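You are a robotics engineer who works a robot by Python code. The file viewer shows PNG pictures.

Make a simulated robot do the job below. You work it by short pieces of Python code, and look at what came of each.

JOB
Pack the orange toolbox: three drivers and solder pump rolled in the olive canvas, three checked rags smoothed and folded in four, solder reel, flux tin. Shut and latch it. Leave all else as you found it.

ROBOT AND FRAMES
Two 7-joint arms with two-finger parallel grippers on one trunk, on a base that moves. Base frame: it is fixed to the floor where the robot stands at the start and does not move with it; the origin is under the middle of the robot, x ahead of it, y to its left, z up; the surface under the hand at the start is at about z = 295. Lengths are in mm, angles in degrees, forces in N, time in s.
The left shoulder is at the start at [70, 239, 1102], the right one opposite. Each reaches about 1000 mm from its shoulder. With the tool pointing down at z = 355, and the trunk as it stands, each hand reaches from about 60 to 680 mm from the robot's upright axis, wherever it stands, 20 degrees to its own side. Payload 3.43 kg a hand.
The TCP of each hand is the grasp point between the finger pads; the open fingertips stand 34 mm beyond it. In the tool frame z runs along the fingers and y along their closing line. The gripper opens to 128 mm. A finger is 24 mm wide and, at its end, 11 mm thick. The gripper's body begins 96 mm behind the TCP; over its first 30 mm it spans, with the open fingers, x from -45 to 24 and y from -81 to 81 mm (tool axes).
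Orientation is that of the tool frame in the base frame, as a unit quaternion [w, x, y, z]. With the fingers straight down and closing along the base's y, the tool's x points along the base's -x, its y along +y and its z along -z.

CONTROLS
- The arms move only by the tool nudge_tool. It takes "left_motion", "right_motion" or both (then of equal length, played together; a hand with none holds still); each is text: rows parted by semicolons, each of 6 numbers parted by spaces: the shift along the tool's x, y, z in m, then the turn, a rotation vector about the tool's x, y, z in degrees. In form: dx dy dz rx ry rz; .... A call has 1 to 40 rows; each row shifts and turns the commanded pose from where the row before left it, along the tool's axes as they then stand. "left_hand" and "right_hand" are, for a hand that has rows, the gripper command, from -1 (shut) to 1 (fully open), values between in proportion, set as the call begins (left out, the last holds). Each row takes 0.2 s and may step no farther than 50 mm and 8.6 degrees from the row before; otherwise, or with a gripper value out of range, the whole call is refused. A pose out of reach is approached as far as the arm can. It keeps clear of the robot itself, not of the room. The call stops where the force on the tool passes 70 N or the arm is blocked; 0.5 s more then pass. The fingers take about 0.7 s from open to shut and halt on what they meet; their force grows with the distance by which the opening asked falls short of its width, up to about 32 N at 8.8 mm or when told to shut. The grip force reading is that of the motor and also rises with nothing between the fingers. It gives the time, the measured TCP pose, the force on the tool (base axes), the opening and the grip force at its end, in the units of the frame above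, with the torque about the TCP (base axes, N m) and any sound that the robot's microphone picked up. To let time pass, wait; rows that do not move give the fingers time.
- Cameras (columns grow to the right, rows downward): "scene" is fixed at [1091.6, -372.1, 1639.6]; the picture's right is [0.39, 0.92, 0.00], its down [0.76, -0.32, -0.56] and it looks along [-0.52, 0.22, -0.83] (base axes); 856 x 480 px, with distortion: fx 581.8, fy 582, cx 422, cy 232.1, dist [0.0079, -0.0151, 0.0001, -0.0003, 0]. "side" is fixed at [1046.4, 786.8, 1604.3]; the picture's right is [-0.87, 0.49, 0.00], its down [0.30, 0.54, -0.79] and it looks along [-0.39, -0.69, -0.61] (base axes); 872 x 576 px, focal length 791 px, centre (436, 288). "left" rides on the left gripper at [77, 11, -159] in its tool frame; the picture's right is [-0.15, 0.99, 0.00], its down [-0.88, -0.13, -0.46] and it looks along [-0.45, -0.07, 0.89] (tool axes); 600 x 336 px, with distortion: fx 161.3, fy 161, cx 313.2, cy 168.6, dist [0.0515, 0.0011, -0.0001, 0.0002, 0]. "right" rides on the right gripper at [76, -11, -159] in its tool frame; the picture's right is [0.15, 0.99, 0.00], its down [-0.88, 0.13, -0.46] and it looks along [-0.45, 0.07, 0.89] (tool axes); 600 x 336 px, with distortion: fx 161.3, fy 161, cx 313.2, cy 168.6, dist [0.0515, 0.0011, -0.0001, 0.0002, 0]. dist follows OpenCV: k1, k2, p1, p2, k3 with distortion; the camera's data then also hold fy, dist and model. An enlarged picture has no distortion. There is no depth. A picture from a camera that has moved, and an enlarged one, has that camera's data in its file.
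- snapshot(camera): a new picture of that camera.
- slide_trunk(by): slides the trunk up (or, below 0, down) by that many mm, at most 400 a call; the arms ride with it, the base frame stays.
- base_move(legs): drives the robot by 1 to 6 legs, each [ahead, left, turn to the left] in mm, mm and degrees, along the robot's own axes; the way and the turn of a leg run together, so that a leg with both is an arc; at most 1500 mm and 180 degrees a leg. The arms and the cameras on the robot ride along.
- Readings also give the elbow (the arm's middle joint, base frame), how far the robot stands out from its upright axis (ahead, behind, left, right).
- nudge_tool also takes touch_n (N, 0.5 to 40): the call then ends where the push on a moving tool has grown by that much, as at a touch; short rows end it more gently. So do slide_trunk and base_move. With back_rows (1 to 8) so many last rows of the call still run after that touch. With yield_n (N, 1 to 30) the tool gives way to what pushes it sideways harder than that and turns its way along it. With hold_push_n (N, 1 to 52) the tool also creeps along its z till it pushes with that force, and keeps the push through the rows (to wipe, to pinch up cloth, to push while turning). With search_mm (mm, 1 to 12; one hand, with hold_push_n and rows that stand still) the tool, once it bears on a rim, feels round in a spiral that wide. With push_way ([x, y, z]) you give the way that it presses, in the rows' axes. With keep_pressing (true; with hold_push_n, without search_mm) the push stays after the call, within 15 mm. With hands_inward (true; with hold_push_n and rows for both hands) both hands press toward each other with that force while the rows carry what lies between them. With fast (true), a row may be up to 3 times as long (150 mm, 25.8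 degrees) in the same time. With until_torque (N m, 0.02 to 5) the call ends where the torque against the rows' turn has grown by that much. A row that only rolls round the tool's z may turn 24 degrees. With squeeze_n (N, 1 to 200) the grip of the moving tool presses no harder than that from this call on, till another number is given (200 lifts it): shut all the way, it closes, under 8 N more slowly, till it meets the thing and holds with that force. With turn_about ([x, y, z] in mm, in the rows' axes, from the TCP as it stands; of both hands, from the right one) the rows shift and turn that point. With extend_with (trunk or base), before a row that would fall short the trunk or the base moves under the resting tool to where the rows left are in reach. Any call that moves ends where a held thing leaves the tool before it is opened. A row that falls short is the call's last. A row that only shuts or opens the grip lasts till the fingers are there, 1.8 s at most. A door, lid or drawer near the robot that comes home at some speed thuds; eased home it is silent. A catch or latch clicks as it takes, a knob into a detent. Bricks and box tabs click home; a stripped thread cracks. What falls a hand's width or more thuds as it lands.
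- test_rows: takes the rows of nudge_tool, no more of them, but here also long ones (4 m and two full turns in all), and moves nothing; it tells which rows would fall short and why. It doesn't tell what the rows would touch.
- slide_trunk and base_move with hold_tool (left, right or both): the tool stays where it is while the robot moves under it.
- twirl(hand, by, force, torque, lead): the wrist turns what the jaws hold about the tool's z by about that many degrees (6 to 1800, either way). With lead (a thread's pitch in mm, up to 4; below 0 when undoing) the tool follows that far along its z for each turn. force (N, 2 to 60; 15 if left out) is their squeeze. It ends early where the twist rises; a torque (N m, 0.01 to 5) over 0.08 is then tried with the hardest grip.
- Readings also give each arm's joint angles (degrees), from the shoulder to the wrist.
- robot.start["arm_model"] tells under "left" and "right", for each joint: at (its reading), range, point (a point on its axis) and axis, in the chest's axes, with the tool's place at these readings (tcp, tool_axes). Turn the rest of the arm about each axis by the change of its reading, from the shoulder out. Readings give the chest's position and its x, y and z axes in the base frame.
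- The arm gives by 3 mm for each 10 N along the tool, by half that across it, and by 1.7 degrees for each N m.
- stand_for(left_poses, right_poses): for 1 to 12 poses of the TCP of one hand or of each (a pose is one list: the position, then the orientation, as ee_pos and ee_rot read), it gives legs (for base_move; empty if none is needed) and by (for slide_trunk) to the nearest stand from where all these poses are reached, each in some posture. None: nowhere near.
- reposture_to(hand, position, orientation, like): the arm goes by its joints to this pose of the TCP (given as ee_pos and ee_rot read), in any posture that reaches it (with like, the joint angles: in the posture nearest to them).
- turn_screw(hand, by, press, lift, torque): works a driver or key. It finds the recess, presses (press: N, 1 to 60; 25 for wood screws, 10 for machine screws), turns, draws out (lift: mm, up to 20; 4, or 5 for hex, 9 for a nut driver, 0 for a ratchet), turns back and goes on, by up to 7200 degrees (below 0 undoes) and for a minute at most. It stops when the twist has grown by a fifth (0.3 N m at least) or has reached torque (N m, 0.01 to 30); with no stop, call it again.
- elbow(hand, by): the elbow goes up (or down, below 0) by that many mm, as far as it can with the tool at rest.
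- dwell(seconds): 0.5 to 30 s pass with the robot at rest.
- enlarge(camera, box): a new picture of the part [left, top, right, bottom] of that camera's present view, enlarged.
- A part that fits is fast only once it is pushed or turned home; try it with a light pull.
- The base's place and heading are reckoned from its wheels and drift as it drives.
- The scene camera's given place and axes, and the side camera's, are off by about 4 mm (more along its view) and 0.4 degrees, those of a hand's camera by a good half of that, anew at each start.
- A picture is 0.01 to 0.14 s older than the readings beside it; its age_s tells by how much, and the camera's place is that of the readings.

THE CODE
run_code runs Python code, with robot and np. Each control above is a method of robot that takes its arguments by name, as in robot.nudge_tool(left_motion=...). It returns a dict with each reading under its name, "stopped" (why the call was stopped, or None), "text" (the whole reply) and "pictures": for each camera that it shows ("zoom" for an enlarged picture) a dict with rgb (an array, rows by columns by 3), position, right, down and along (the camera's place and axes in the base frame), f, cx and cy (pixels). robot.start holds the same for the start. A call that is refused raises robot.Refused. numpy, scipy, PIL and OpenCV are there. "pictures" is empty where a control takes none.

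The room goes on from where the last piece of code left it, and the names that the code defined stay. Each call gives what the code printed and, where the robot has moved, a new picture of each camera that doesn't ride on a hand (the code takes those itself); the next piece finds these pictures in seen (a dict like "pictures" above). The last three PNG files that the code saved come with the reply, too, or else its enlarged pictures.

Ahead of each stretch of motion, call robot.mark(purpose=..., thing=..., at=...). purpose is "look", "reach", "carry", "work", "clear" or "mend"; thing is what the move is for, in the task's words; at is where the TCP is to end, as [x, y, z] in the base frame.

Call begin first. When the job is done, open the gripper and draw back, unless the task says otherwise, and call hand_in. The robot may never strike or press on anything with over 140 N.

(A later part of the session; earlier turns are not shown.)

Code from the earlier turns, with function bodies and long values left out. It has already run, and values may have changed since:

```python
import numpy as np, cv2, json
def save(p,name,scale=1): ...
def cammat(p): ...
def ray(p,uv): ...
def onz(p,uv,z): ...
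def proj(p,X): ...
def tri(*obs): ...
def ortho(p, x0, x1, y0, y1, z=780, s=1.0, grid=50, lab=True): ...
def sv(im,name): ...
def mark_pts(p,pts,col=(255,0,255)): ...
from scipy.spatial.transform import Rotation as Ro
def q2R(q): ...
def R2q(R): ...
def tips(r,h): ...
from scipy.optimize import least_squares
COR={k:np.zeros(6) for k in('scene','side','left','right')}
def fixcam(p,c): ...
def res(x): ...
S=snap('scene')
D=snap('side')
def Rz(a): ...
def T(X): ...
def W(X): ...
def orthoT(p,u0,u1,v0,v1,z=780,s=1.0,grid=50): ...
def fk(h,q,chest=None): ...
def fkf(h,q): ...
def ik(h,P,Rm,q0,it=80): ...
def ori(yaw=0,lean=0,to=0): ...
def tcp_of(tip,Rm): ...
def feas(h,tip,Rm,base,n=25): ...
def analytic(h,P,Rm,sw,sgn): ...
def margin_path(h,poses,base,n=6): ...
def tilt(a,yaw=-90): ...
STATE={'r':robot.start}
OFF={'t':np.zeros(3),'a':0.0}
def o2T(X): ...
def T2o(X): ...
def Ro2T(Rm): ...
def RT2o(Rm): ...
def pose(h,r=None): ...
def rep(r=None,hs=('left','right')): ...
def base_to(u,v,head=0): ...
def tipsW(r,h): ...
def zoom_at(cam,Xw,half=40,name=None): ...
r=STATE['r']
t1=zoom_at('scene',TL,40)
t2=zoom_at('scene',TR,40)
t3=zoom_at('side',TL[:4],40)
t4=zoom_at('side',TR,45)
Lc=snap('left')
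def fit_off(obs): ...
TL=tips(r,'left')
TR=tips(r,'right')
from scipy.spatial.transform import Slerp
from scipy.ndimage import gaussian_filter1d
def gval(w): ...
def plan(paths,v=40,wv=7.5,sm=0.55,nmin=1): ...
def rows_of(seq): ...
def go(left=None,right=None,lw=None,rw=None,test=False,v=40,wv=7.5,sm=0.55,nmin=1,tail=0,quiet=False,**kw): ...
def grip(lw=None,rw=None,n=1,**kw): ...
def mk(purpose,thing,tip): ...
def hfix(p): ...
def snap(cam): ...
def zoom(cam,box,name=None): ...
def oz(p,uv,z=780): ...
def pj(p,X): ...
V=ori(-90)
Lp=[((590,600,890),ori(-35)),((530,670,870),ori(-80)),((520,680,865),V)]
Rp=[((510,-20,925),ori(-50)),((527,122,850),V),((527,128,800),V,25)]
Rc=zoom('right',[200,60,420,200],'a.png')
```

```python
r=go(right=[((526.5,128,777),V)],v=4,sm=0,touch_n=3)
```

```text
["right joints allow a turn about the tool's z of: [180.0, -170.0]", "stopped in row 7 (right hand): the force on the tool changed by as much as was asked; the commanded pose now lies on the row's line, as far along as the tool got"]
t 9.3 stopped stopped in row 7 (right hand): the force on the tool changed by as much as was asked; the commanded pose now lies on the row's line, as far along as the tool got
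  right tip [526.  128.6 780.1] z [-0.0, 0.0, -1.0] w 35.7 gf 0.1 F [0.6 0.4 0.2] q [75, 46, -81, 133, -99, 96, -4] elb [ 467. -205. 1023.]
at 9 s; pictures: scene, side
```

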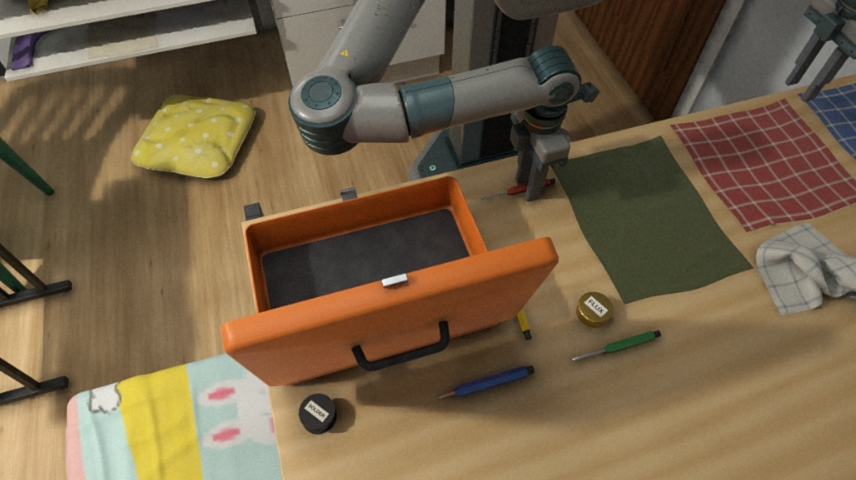

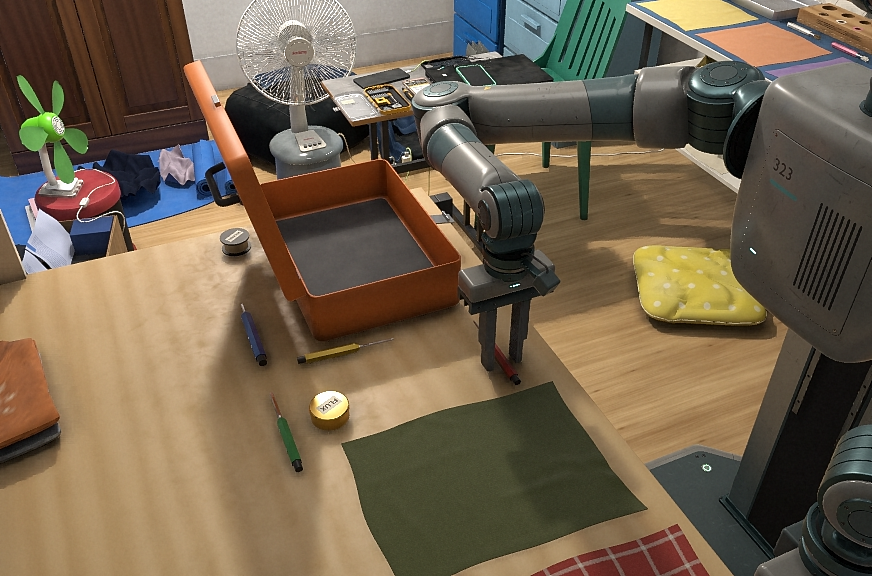

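```python
r=go(right=[((526.3,128.6,781.5),V)],rw=0,sm=0,tail=3)
if 8<r['right_gripper_width']<20:
    mk('carry','red driver',(562,325,784))
    r=go(right=[((528,135,825),V),((560,318,825),V),((562,325,784),V,18)])
    Rc=zoom('right',[200,60,420,200],'a.png')
```

```text
["right joints allow a turn about the tool's z of: [180.0, -170.0]"]
t 10.1 stopped None
  right tip [526.5 128.1 781.5] z [-0.0, 0.0, -1.0] w 13.7 gf 32.3 F [ 0.5  0.2 -0.4] q [75, 46, -81, 133, -99, 96, -4] elb [ 467. -205. 1024.]
["right joints allow a turn about the tool's z of: [170.0, -180.0]"]
t 12.5 stopped None
  right tip [562.2 325.5 783.1] z [-0.0, -0.01, -1.0] w 13.7 gf 32.6 F [0.6 0.2 0.1] q [78, 16, -84, 114, -99, 97, 7] elb [ 566.  -11. 1020.]
at 12 s; pictures: scene, side, a.png
```

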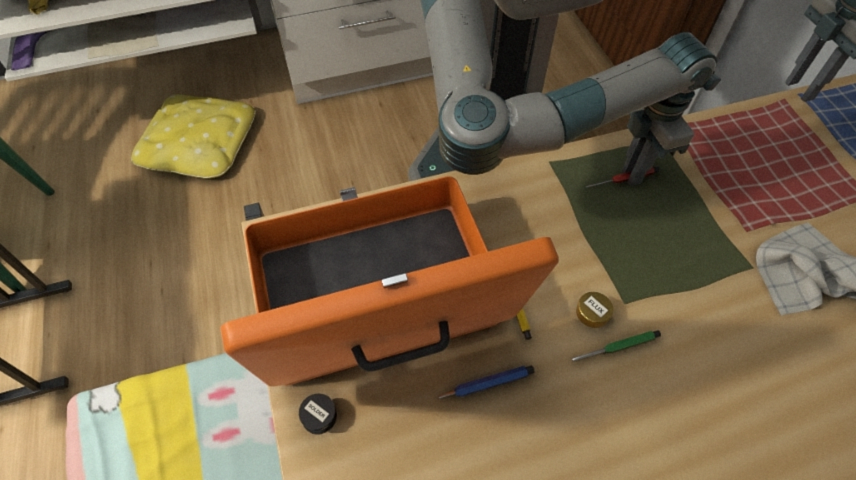

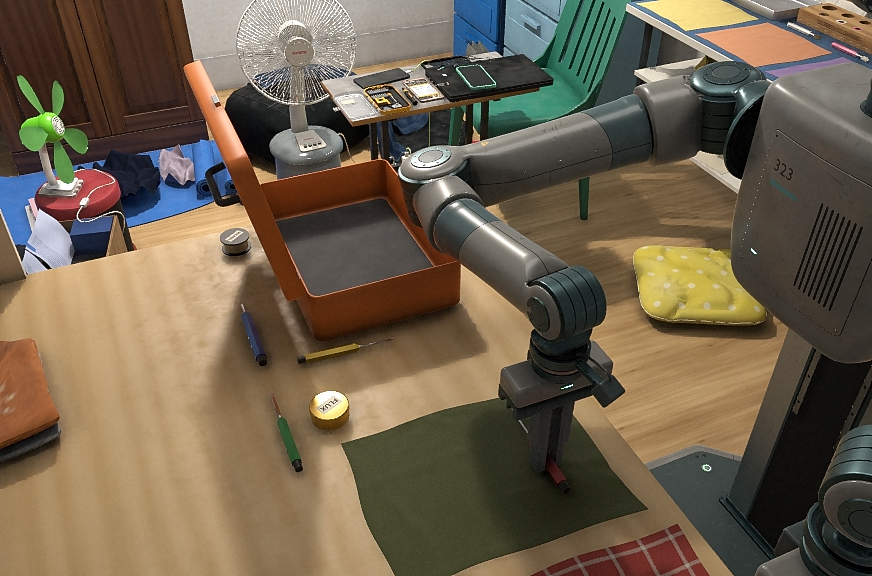

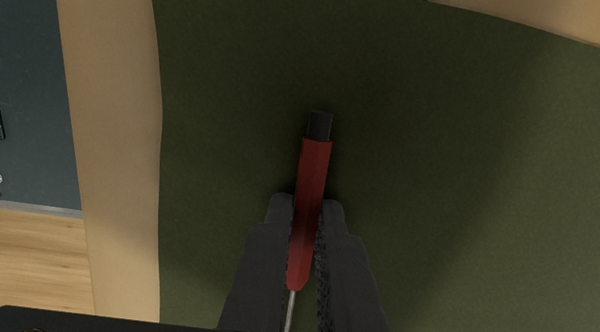

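```python
mk('clear','red driver',(562,325,830))
grip(rw=32)
Rp=[((564,323,830),V),((700,240,850),V),((858,157,840),V),((861,156,798),V,22)]
go(right=Rp,test=True)
mk('reach','green driver',(861,156,781.5))
go(right=Rp)
Rc=zoom('right',[200,60,420,200],'a.png')
print(pj(Rc,[(861,211,787),(861,115,787)]))
```

```text
["right joints allow a turn about the tool's z of: [170.0, -180.0]"]
t 13.0 stopped None
  right tip [561.7 325.6 783.1] z [-0.0, -0.01, -1.0] w 31.5 gf 0.0 F [ 1.  -0.4  0. ] q [78, 16, -84, 114, -99, 97, 7] elb [ 566.  -11. 1020.]
14 rows: every row is in reach
["right joints allow a turn about the tool's z of: [230.0, -110.0]"]
t 16.4 stopped None
  right tip [862.1 156.  798.9] z [0.01, 0.01, -1.0] w 31.5 gf 0.0 F [0.4 0.1 0.7] q [84, 18, -81, 56, -99, 92, -53] elb [ 569.  -25. 1062.]
[[319.4 108.9]
 [294.3 274.2]]
at 16 s; pictures: scene, side, a.png
```

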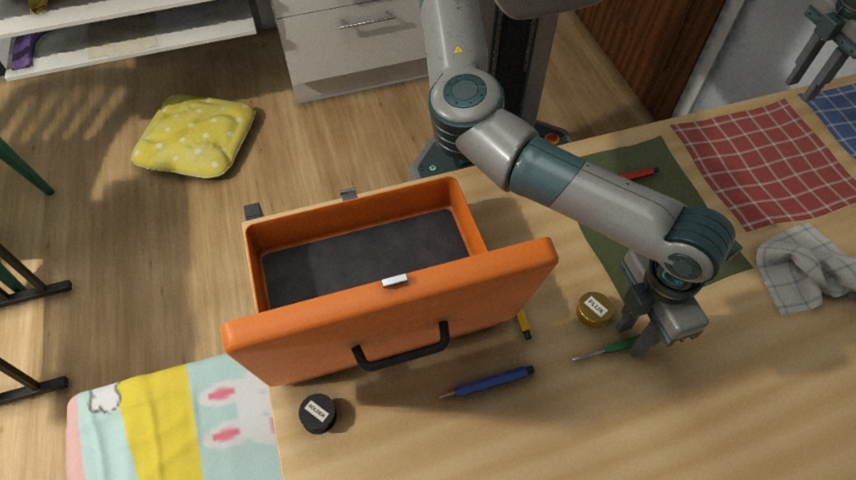

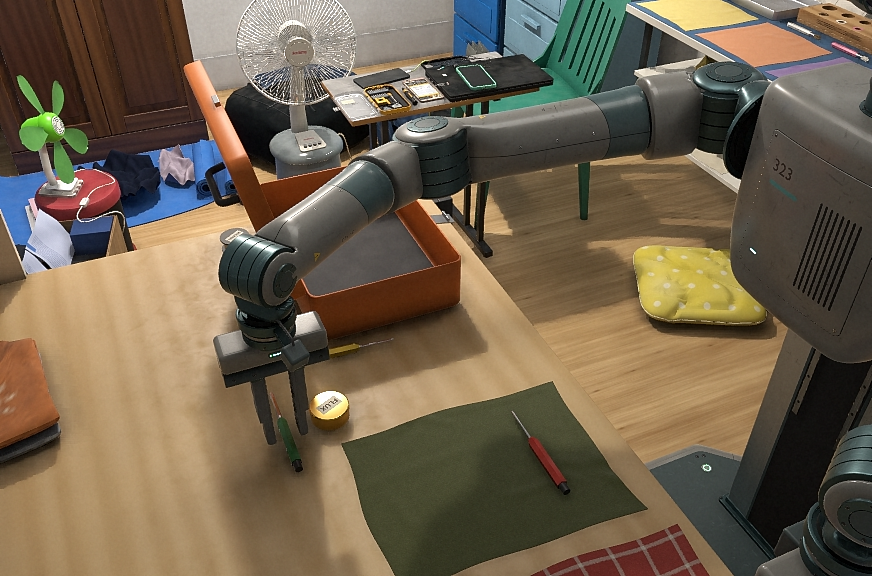

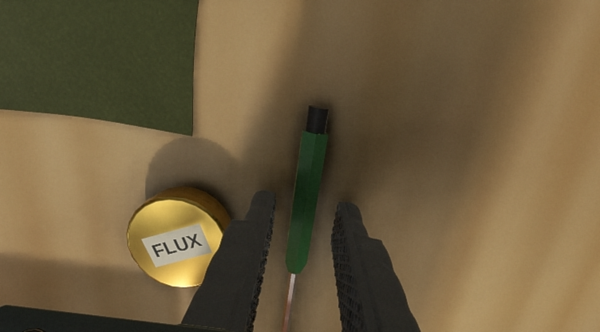

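```python
go(right=[((861,156,781.8),V)],v=12,sm=0.3,quiet=True)
r=grip(rw=0,n=2)
if 8<r['right_gripper_width']<20:
    mk('carry','green driver',(592,325,784))
    r=go(right=[((858,160,835),V),((598,322,825),V),((592.5,325,798),V,20),((592.5,325,784),V,10)])
    Rc=zoom('right',[200,60,420,200],'a.png')
```

```text
["right joints allow a turn about the tool's z of: [230.0, -110.0]"]
["right joints allow a turn about the tool's z of: [230.0, -110.0]"]
t 18.1 stopped None
  right tip [860.5 156.1 781.1] z [-0.0, -0.01, -1.0] w 13.7 gf 31.9 F [0.7 0.3 0.1] q [83, 18, -82, 55, -100, 91, -53] elb [ 569.  -21. 1054.]
["right joints allow a turn about the tool's z of: [170.0, -170.0]"]
t 21.3 stopped None
  right tip [592.9 325.6 784.5] z [-0.0, 0.0, -1.0] w 13.7 gf 32.2 F [ 0.5  0.2 -0.2] q [78, 17, -83, 109, -100, 96, 2] elb [ 566.  -13. 1023.]
at 21 s; pictures: scene, side, a.png
```

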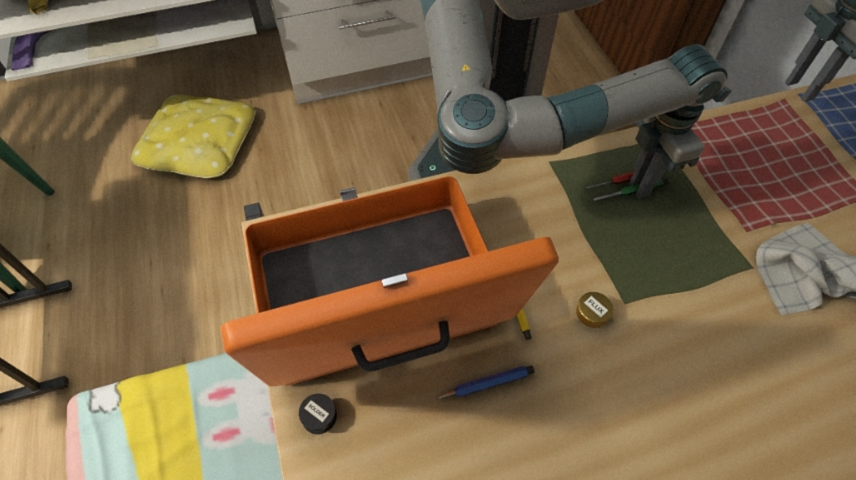

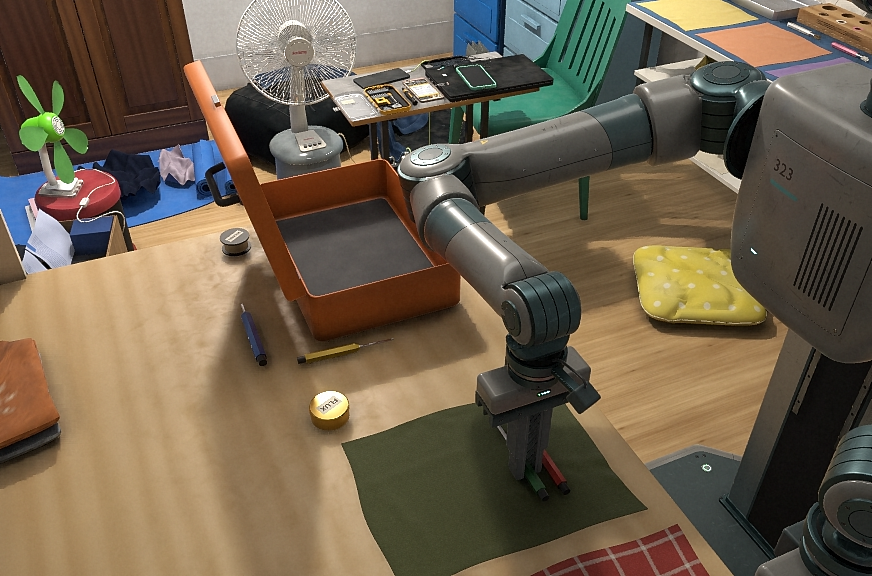

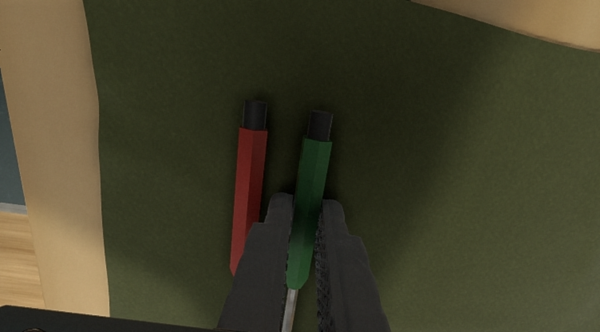

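```python
mk('clear','green driver',(592,325,830))
grip(rw=20)
RY=ori(-4.6,7,135)
Rp=[((593,324,825),V,25),((660,160,860),ori(-45,3,135)),((728,30,850),RY),((735,19.3,803),RY,18)]
go(right=Rp,test=True)
mk('reach','yellow driver',(735,19,783))
go(right=Rp[:1],quiet=True,sm=0.3) if False else None
go(right=Rp,rw=21)
Rc=zoom('right',[200,60,420,200],'a.png')
print(pj(Rc,[(809,13,787),(714,21,787),(659,25,787)]))
zoom('side',[460,370,620,520],'b.png');
```

```text
["right joints allow a turn about the tool's z of: [170.0, -170.0]"]
t 21.8 stopped None
  right tip [592.6 325.5 784.4] z [0.0, 0.0, -1.0] w 19.7 gf 0.1 F [ 0.4 -0.3  0.1] q [78, 17, -83, 109, -100, 97, 2] elb [ 566.  -12. 1023.]
18 rows: every row is in reach
["right joints allow a turn about the tool's z of: [300.0, -50.0]"]
t 26.1 stopped None
  right tip [735.2  18.5 801.9] z [0.09, -0.08, -0.99] w 19.7 gf 0.0 F [ 0.1  0.7 -0.2] q [82, 46, -83, 98, -102, 93, -124] elb [ 475. -204. 1062.]
[[293.7 306.3]
 [316.5 171. ]
 [334.3  57.6]]
at 26 s; pictures: scene, side, a.png, b.png
```

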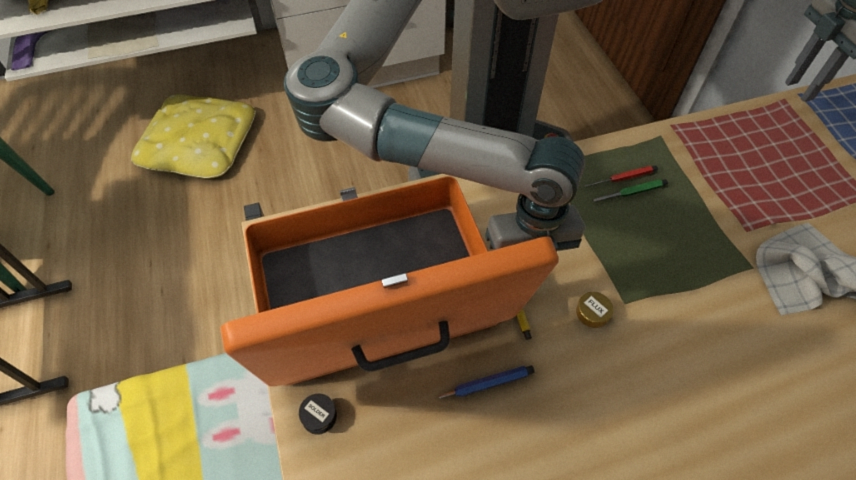

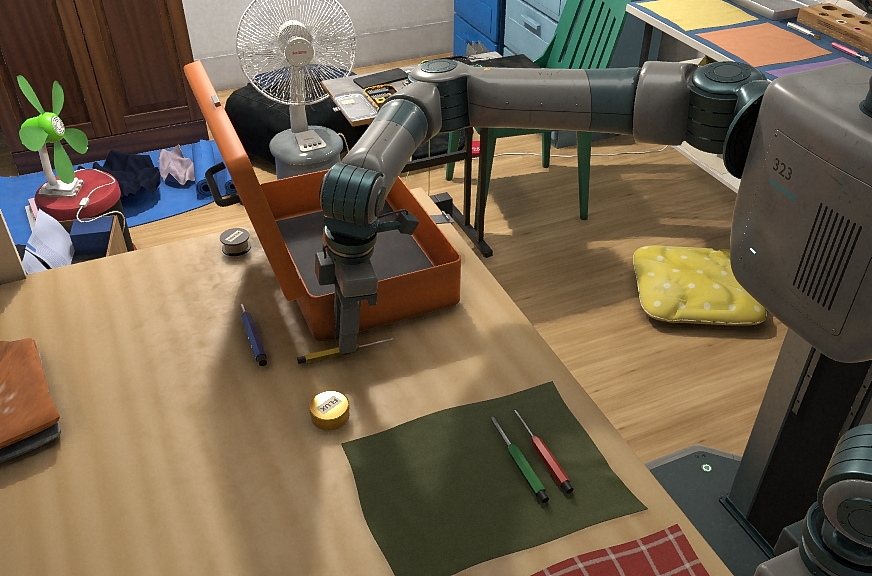

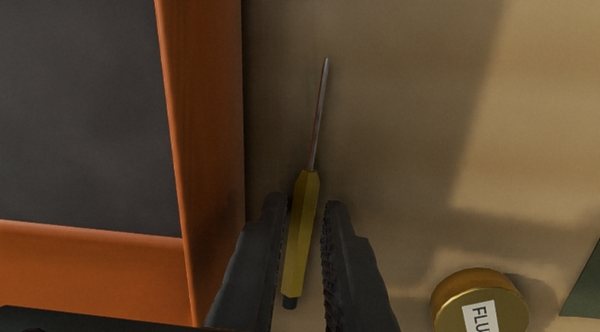

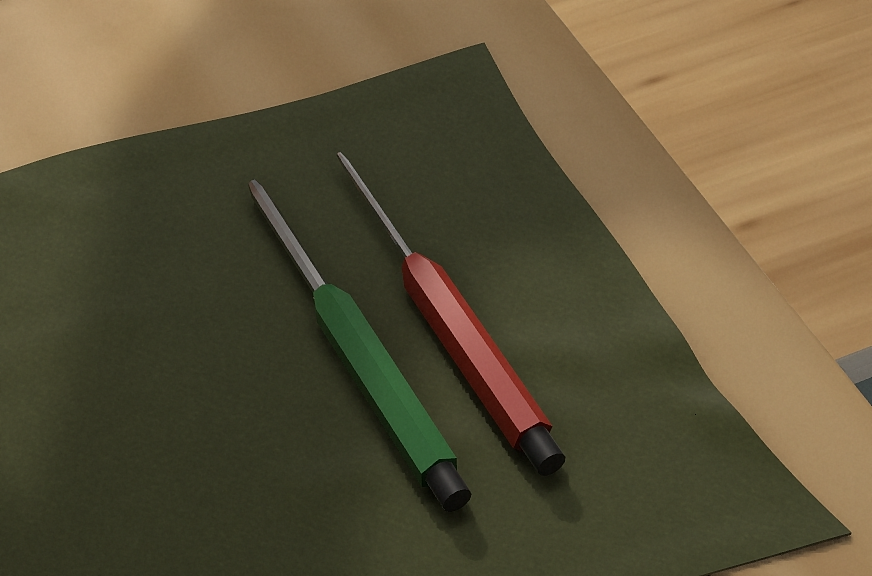

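```python
zs=zoom('scene',[570,140,700,220]);zd=zoom('side',[460,370,620,520])
sv(np.vstack([orthoT(zs,530,630,200,420,z=788,s=4,grid=10),orthoT(zd,530,630,200,420,z=788,s=4,grid=10)]),'b.png')
go(right=[((737,18.8,783),RY)],v=9,sm=0.3,rw=27)
r=grip(rw=0,n=2)
```

```text
["right joints allow a turn about the tool's z of: [300.0, -50.0]"]
t 27.3 stopped None
  right tip [736.9  19.8 783.3] z [0.09, -0.08, -0.99] w 26.7 gf 0.1 F [ 0.3  0.7 -0.2] q [81, 45, -84, 97, -104, 91, -124] elb [ 476. -202. 1054.]
["right joints allow a turn about the tool's z of: [300.0, -50.0]"]
t 28.0 stopped None
  right tip [737.4  19.1 783.2] z [0.09, -0.08, -0.99] w 13.7 gf 31.6 F [ 0.9  0.8 -0.8] q [81, 45, -84, 97, -104, 91, -124] elb [ 476. -202. 1054.]
at 28 s; pictures: scene, side, b.png
```

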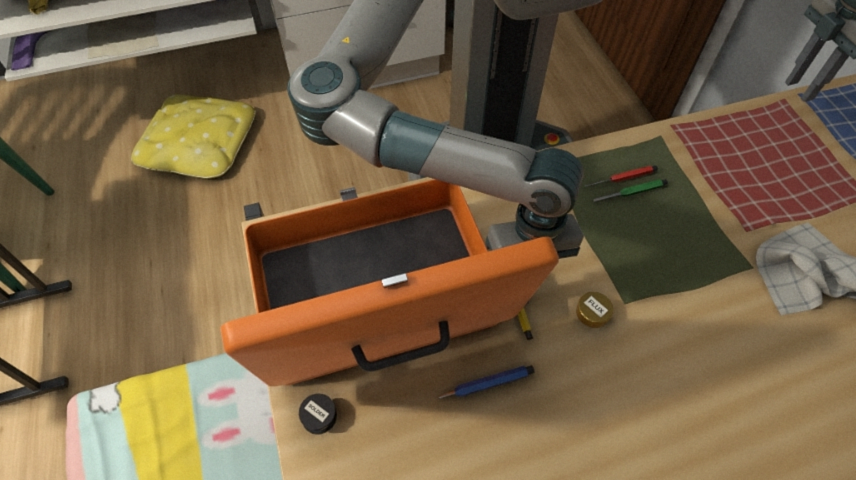

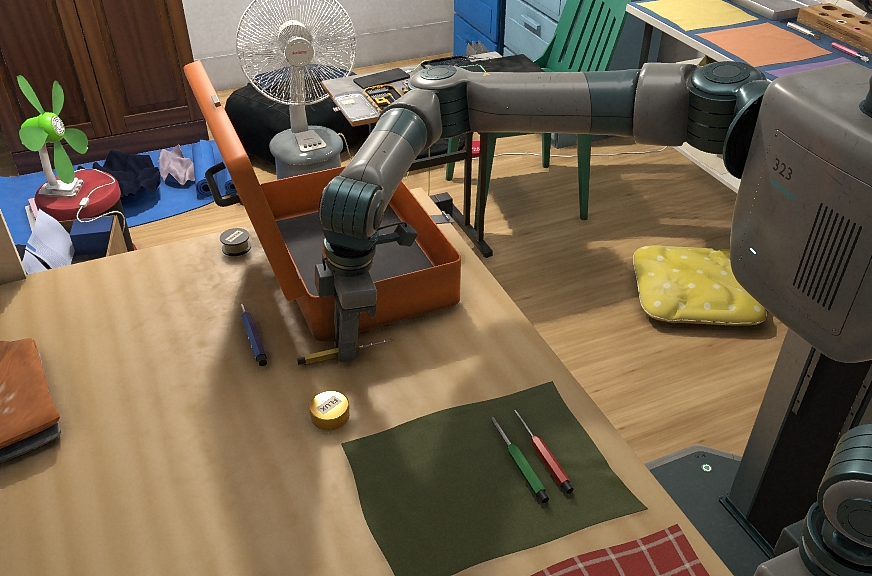

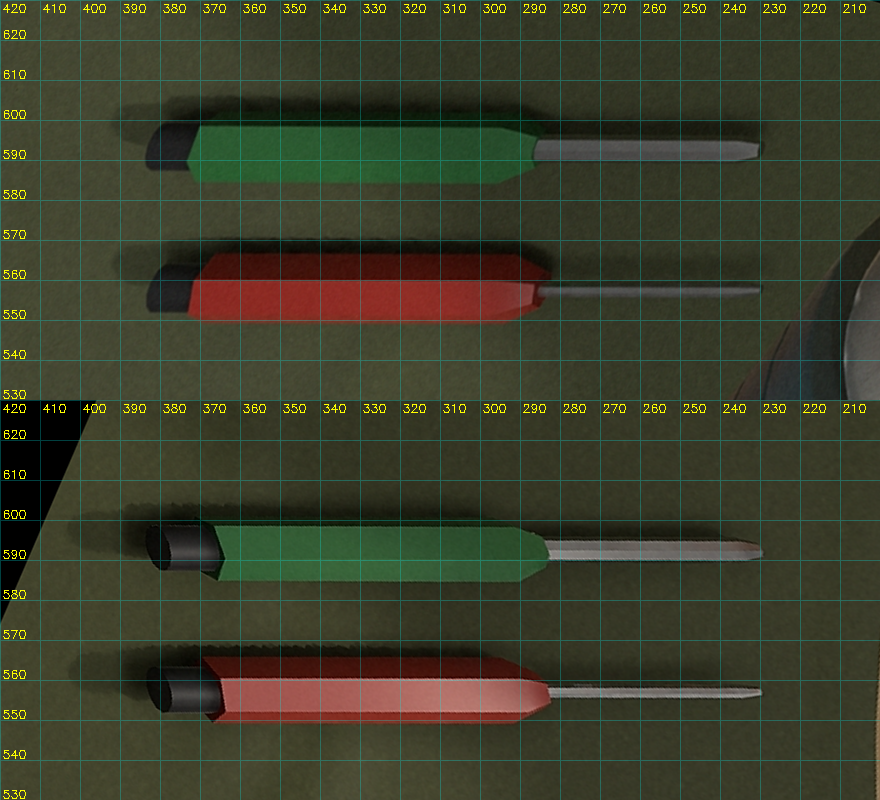

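```python
RY2=ori(-90,5,90)
Rp=[((730,32,835),RY,25),((650,170,850),ori(-40,6,120)),((578,310,830),RY2),((575.5,314,799),RY2,14)]
go(right=Rp,test=True)
mk('carry','yellow driver',(575,314,799))
go(right=Rp)
Rc=zoom('right',[200,60,420,200],'a.png')
```

```text
18 rows: every row is in reach
["right joints allow a turn about the tool's z of: [170.0, -170.0]"]
t 32.1 stopped None
  right tip [575.3 315.3 798.7] z [0.0, -0.08, -1.0] w 13.7 gf 32.2 F [ 0.2 -0.4  0. ] q [85, 15, -90, 111, -94, 95, 6] elb [ 574.   -3. 1069.]
at 32 s; pictures: scene, side, a.png
```

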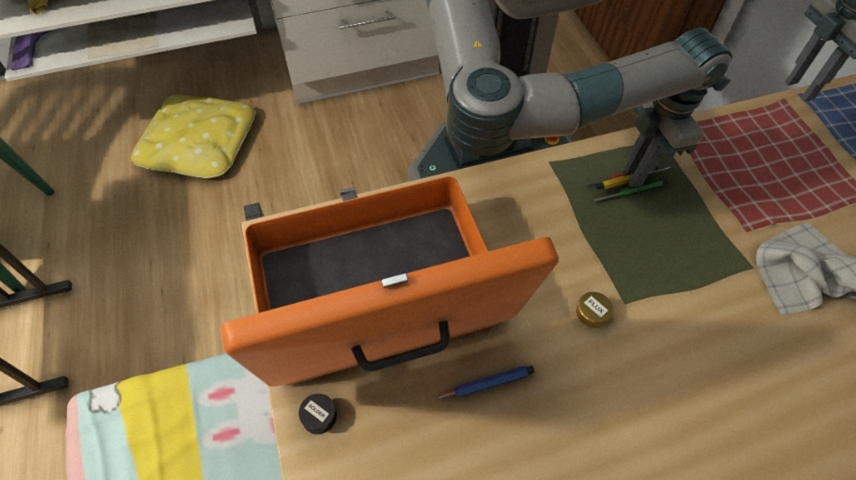

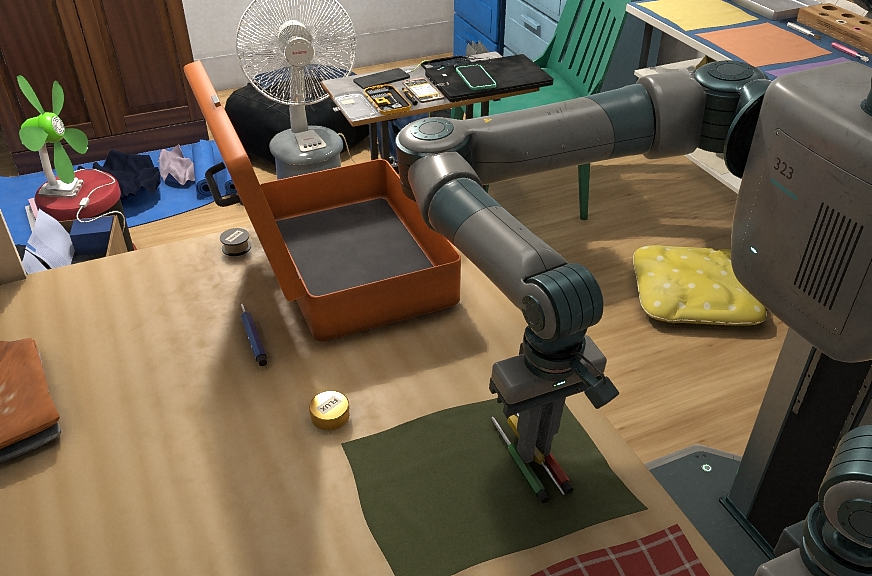

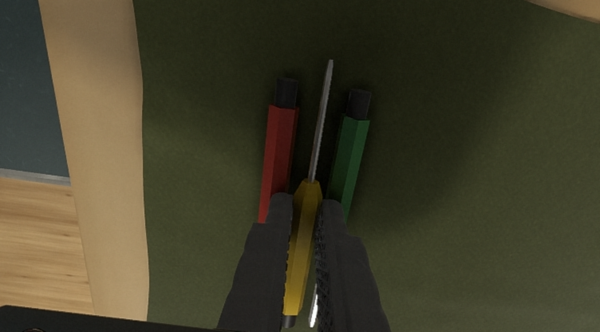

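```python
mk('clear','yellow driver',(575,314,835))
grip(rw=30)
RP=ori(-90,35,90)
Rp=[((578,314,835),RY2),((760,150,865),ori(-90,25,90)),((854,20,848),RP),((856.5,-21,807),RP,22)]
go(right=Rp,test=True)
mk('reach','solder pump',(856.5,-34,788.5))
go(right=Rp,rw=34)
Rc=zoom('right',[200,60,420,200],'a.png')
print(pj(Rc,[(856.5,-2,788),(856,-128,788)]))
zd=zoom('side',[460,370,620,520],'b.png')
```

```text
["right joints allow a turn about the tool's z of: [170.0, -170.0]"]
t 32.7 stopped None
  right tip [575.8 315.2 798.7] z [-0.0, -0.08, -1.0] w 29.6 gf 0.0 F [ 0.5 -0.7  0.1] q [85, 15, -90, 111, -94, 95, 6] elb [ 574.   -2. 1069.]
16 rows: every row is in reach
["right joints allow a turn about the tool's z of: [230.0, -120.0]"]
t 36.3 stopped None
  right tip [855.4 -21.5 809.2] z [-0.0, -0.58, -0.82] w 33.6 gf 0.0 F [ 2.2 -0.7  0. ] q [95, 18, -116, 58, -101, 94, -51] elb [ 569.  -29. 1125.]
[[315.3 163.9]
 [293.6 268.3]]
at 36 s; pictures: scene, side, a.png, b.png
```

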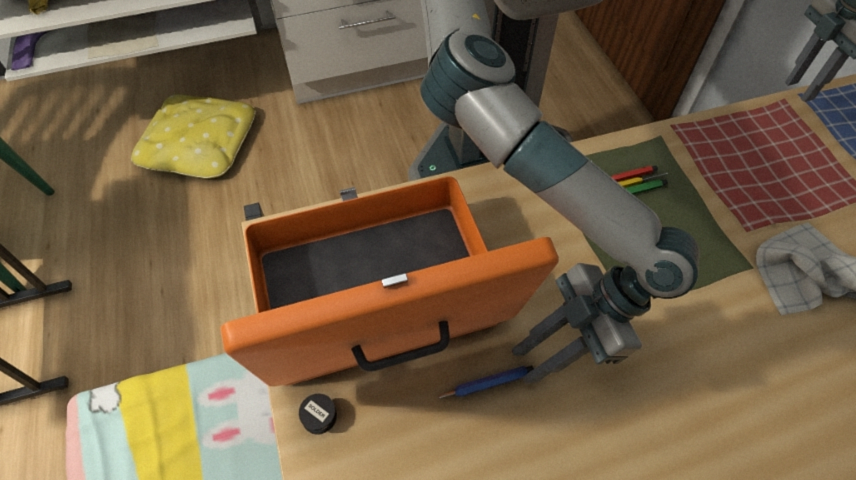

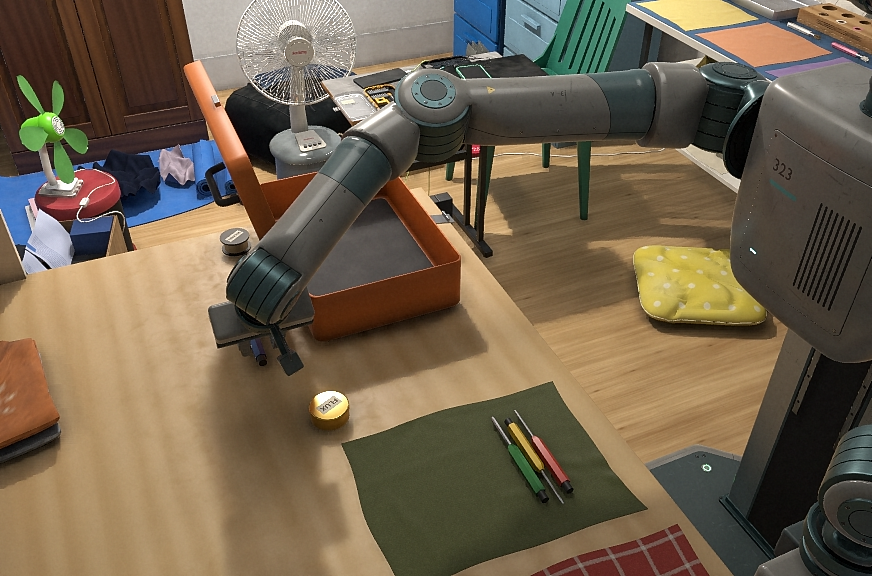

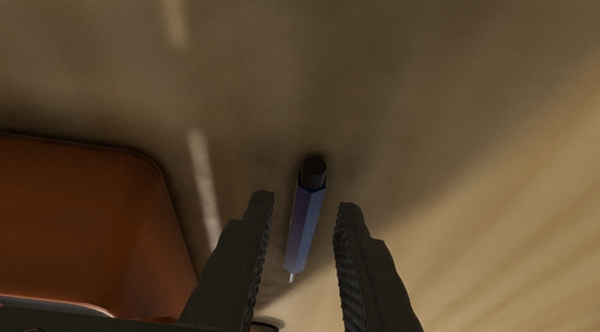

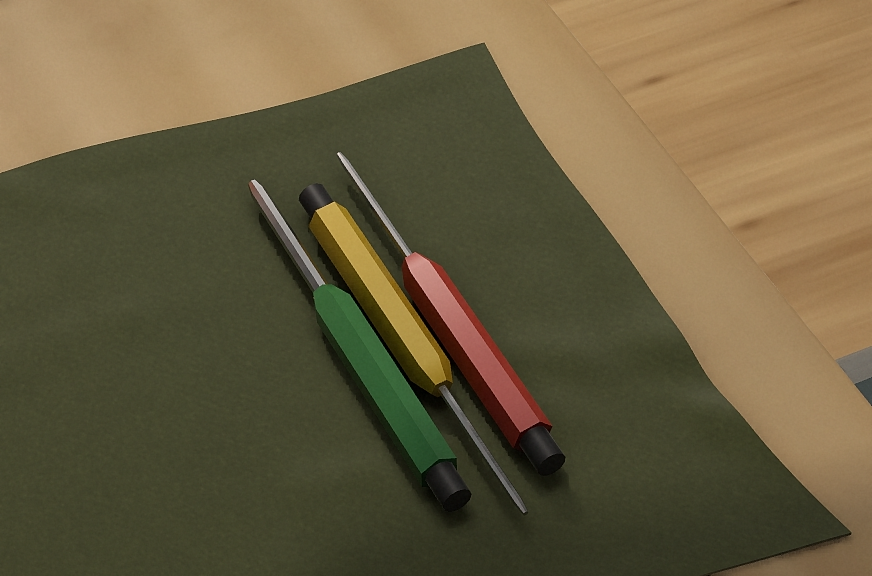

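```python
go(right=[((856.3,-35,789),RP)],v=10,sm=0.3)
r=grip(rw=0,n=2)
if 12<r['right_gripper_width']<22:
    Rp=[((858,-15,825),RP,22),((850,110,850),RP),((720,250,850),RP),((572,350,835),RP),((566.5,353,805.5),RP,14)]
    go(right=Rp,test=True)
    mk('carry','solder pump',(566.5,353,805.5))
    go(right=Rp)
    Rc=zoom('right',[200,60,420,200],'a.png')
    zs=zoom('scene',[570,140,700,220],'b.png')
```

```text
["right joints allow a turn about the tool's z of: [230.0, -120.0]"]
t 37.4 stopped None
  right tip [856.8 -35.3 788.6] z [0.0, -0.57, -0.82] w 33.6 gf 0.1 F [ 1.4 -1.  -0.1] q [94, 20, -116, 57, -101, 92, -51] elb [ 568.  -37. 1113.]
["right joints allow a turn about the tool's z of: [230.0, -120.0]"]
t 38.2 stopped None
  right tip [856.7 -35.1 788.8] z [0.0, -0.57, -0.82] w 16.6 gf 31.8 F [ 2.3 -0.7  0. ] q [94, 20, -116, 57, -101, 92, -52] elb [ 568.  -37. 1113.]
19 rows: every row is in reach
["right joints allow a turn about the tool's z of: [150.0, -180.0]"]
t 42.4 stopped None
  right tip [565.3 352.6 805.5] z [-0.0, -0.57, -0.82] w 16.6 gf 31.5 F [ 2.7 -1.6 -0.8] q [102, -12, -116, 89, -73, 97, 5] elb [ 558.  200. 1177.]
at 42 s; pictures: scene, side, a.png, b.png
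```

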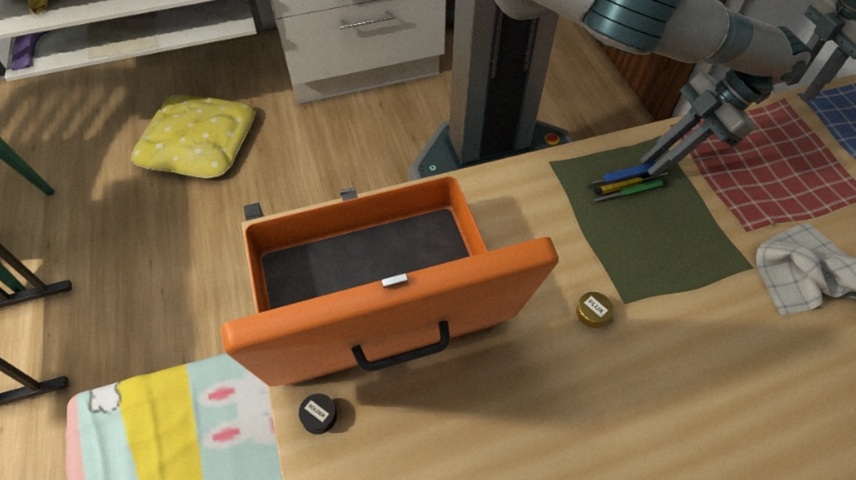

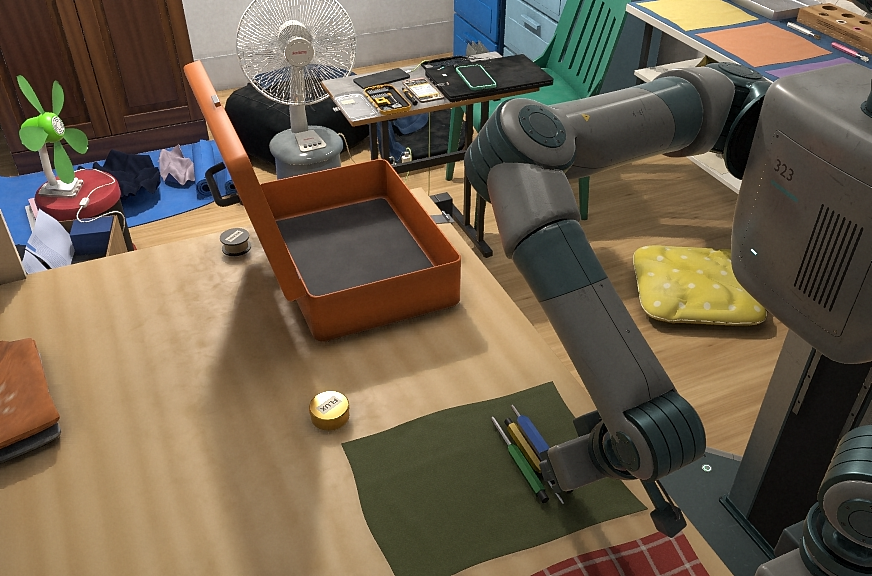

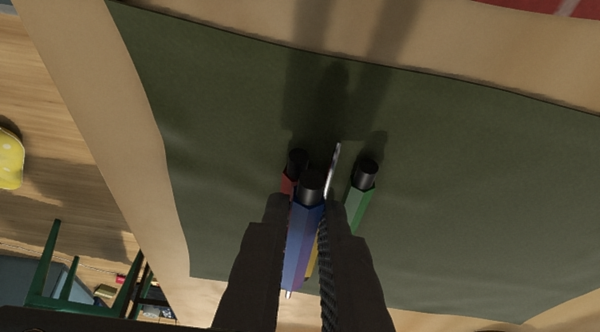

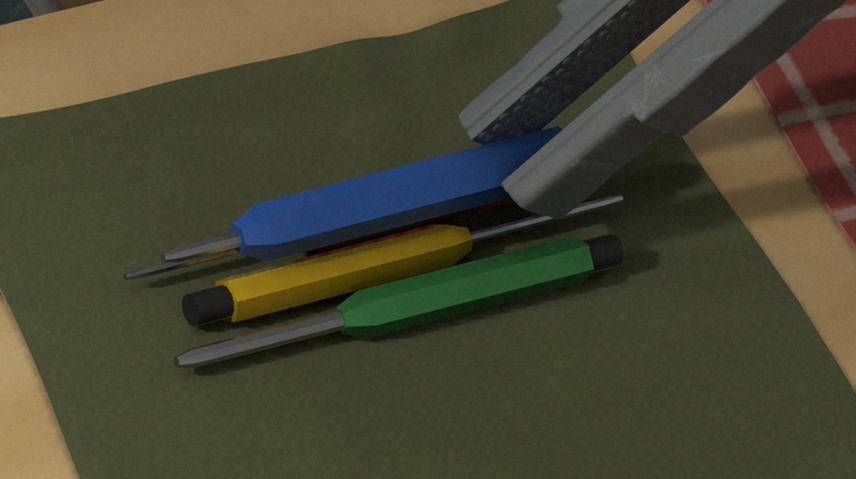

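```python
zs=zoom('scene',[540,120,700,220]);zd=zoom('side',[520,360,680,530])
sv(np.vstack([orthoT(zs,460,540,170,450,z=781,s=4,grid=10),orthoT(zd,460,540,170,450,z=781,s=4,grid=10)]),'c.png')
go(right=[((566.8,353,803.5),RP)],v=4,sm=0,quiet=True)
mk('clear','solder pump',(566,370,835))
grip(rw=28)
Rp=[((566,368,832),RP,25),((520,260,850),ori(-90,10,90)),((500,215,815),V),((500,215,792),V,15)]
Lp=[((520,680,865),V),((512,560,850),V),((504,410,815),V),((504,407,792),V,15)]
go(left=Lp,right=Rp,test=True)
```

```text
["right joints allow a turn about the tool's z of: [150.0, -180.0]"]
["right joints allow a turn about the tool's z of: [150.0, -180.0]"]
t 43.5 stopped None
  right tip [567.5 352.6 803.3] z [0.0, -0.57, -0.82] w 27.5 gf 0.0 F [ 1.4 -1.4 -0.1] q [102, -13, -116, 88, -73, 97, 5] elb [ 558.  202. 1175.]
12 rows: every row is in reach
at 44 s; pictures: scene, side, c.png
```

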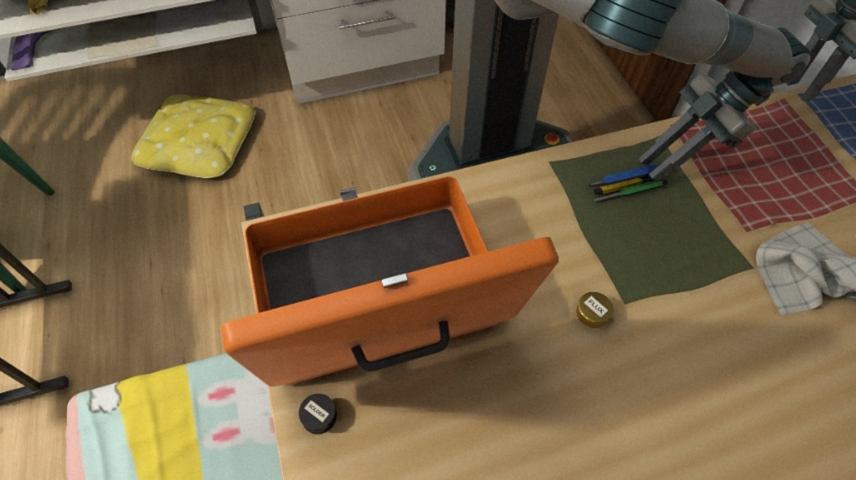

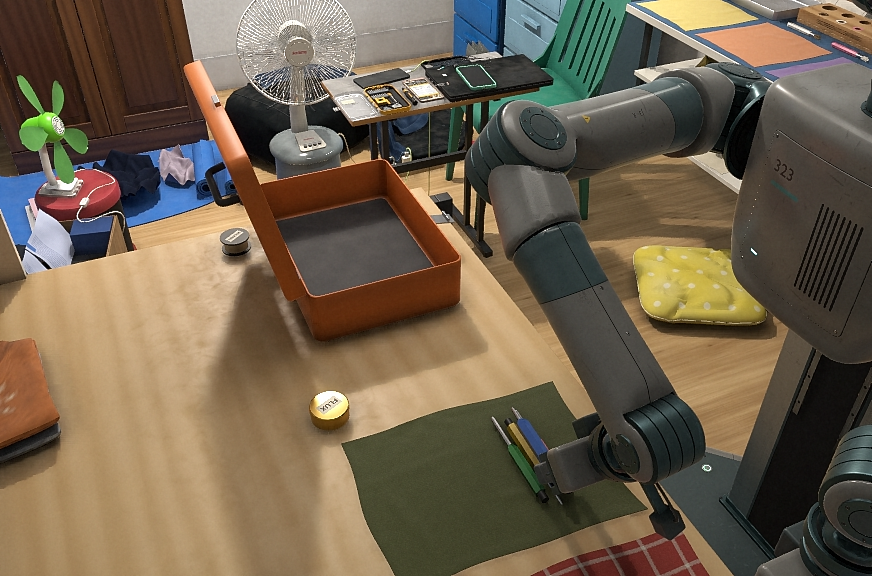

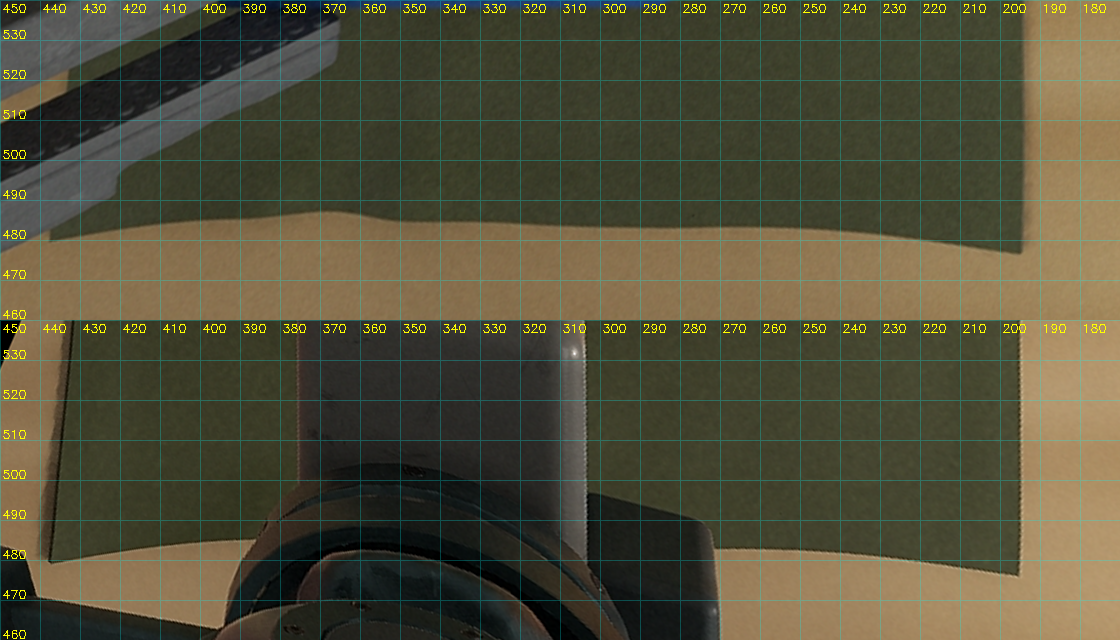

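```python
Rp=[((566,368,832),RP,25),((520,260,850),ori(-90,10,90)),((500,218,815),V),((500,218,787),V,15)]
Lp=[((520,680,865),V),((512,560,850),V),((504,415,815),V),((504,412,787),V,15)]
mk('reach','olive canvas',(500,218,781))
go(left=Lp,right=Rp,lw=28,rw=28)
a=zoom('right',[200,60,420,200]);b=zoom('left',[200,60,420,200]);sv(np.vstack([a['rgb'],b['rgb']]),'a.png')
zs=zoom('scene',[540,120,700,220],'b.png')
```

```text
["left joints allow a turn about the tool's z of: [180.0, -160.0]", "right joints allow a turn about the tool's z of: [160.0, -180.0]"]
t 47.3 stopped None
  left tip [504.5 411.5 787.2] z [-0.0, 0.0, -1.0] w 27.5 gf 0.1 F [2.4 2.5 1.3] q [76, 30, -82, 132, 81, -99, 10] elb [ 527.  746. 1014.]
  right tip [498.8 218.3 787.4] z [0.0, 0.0, -1.0] w 27.5 gf 0.0 F [0.5 0.3 0.4] q [101, 29, -111, 134, -94, 72, 14] elb [ 540.  -99. 1166.]
at 48 s; pictures: scene, side, a.png, b.png
```

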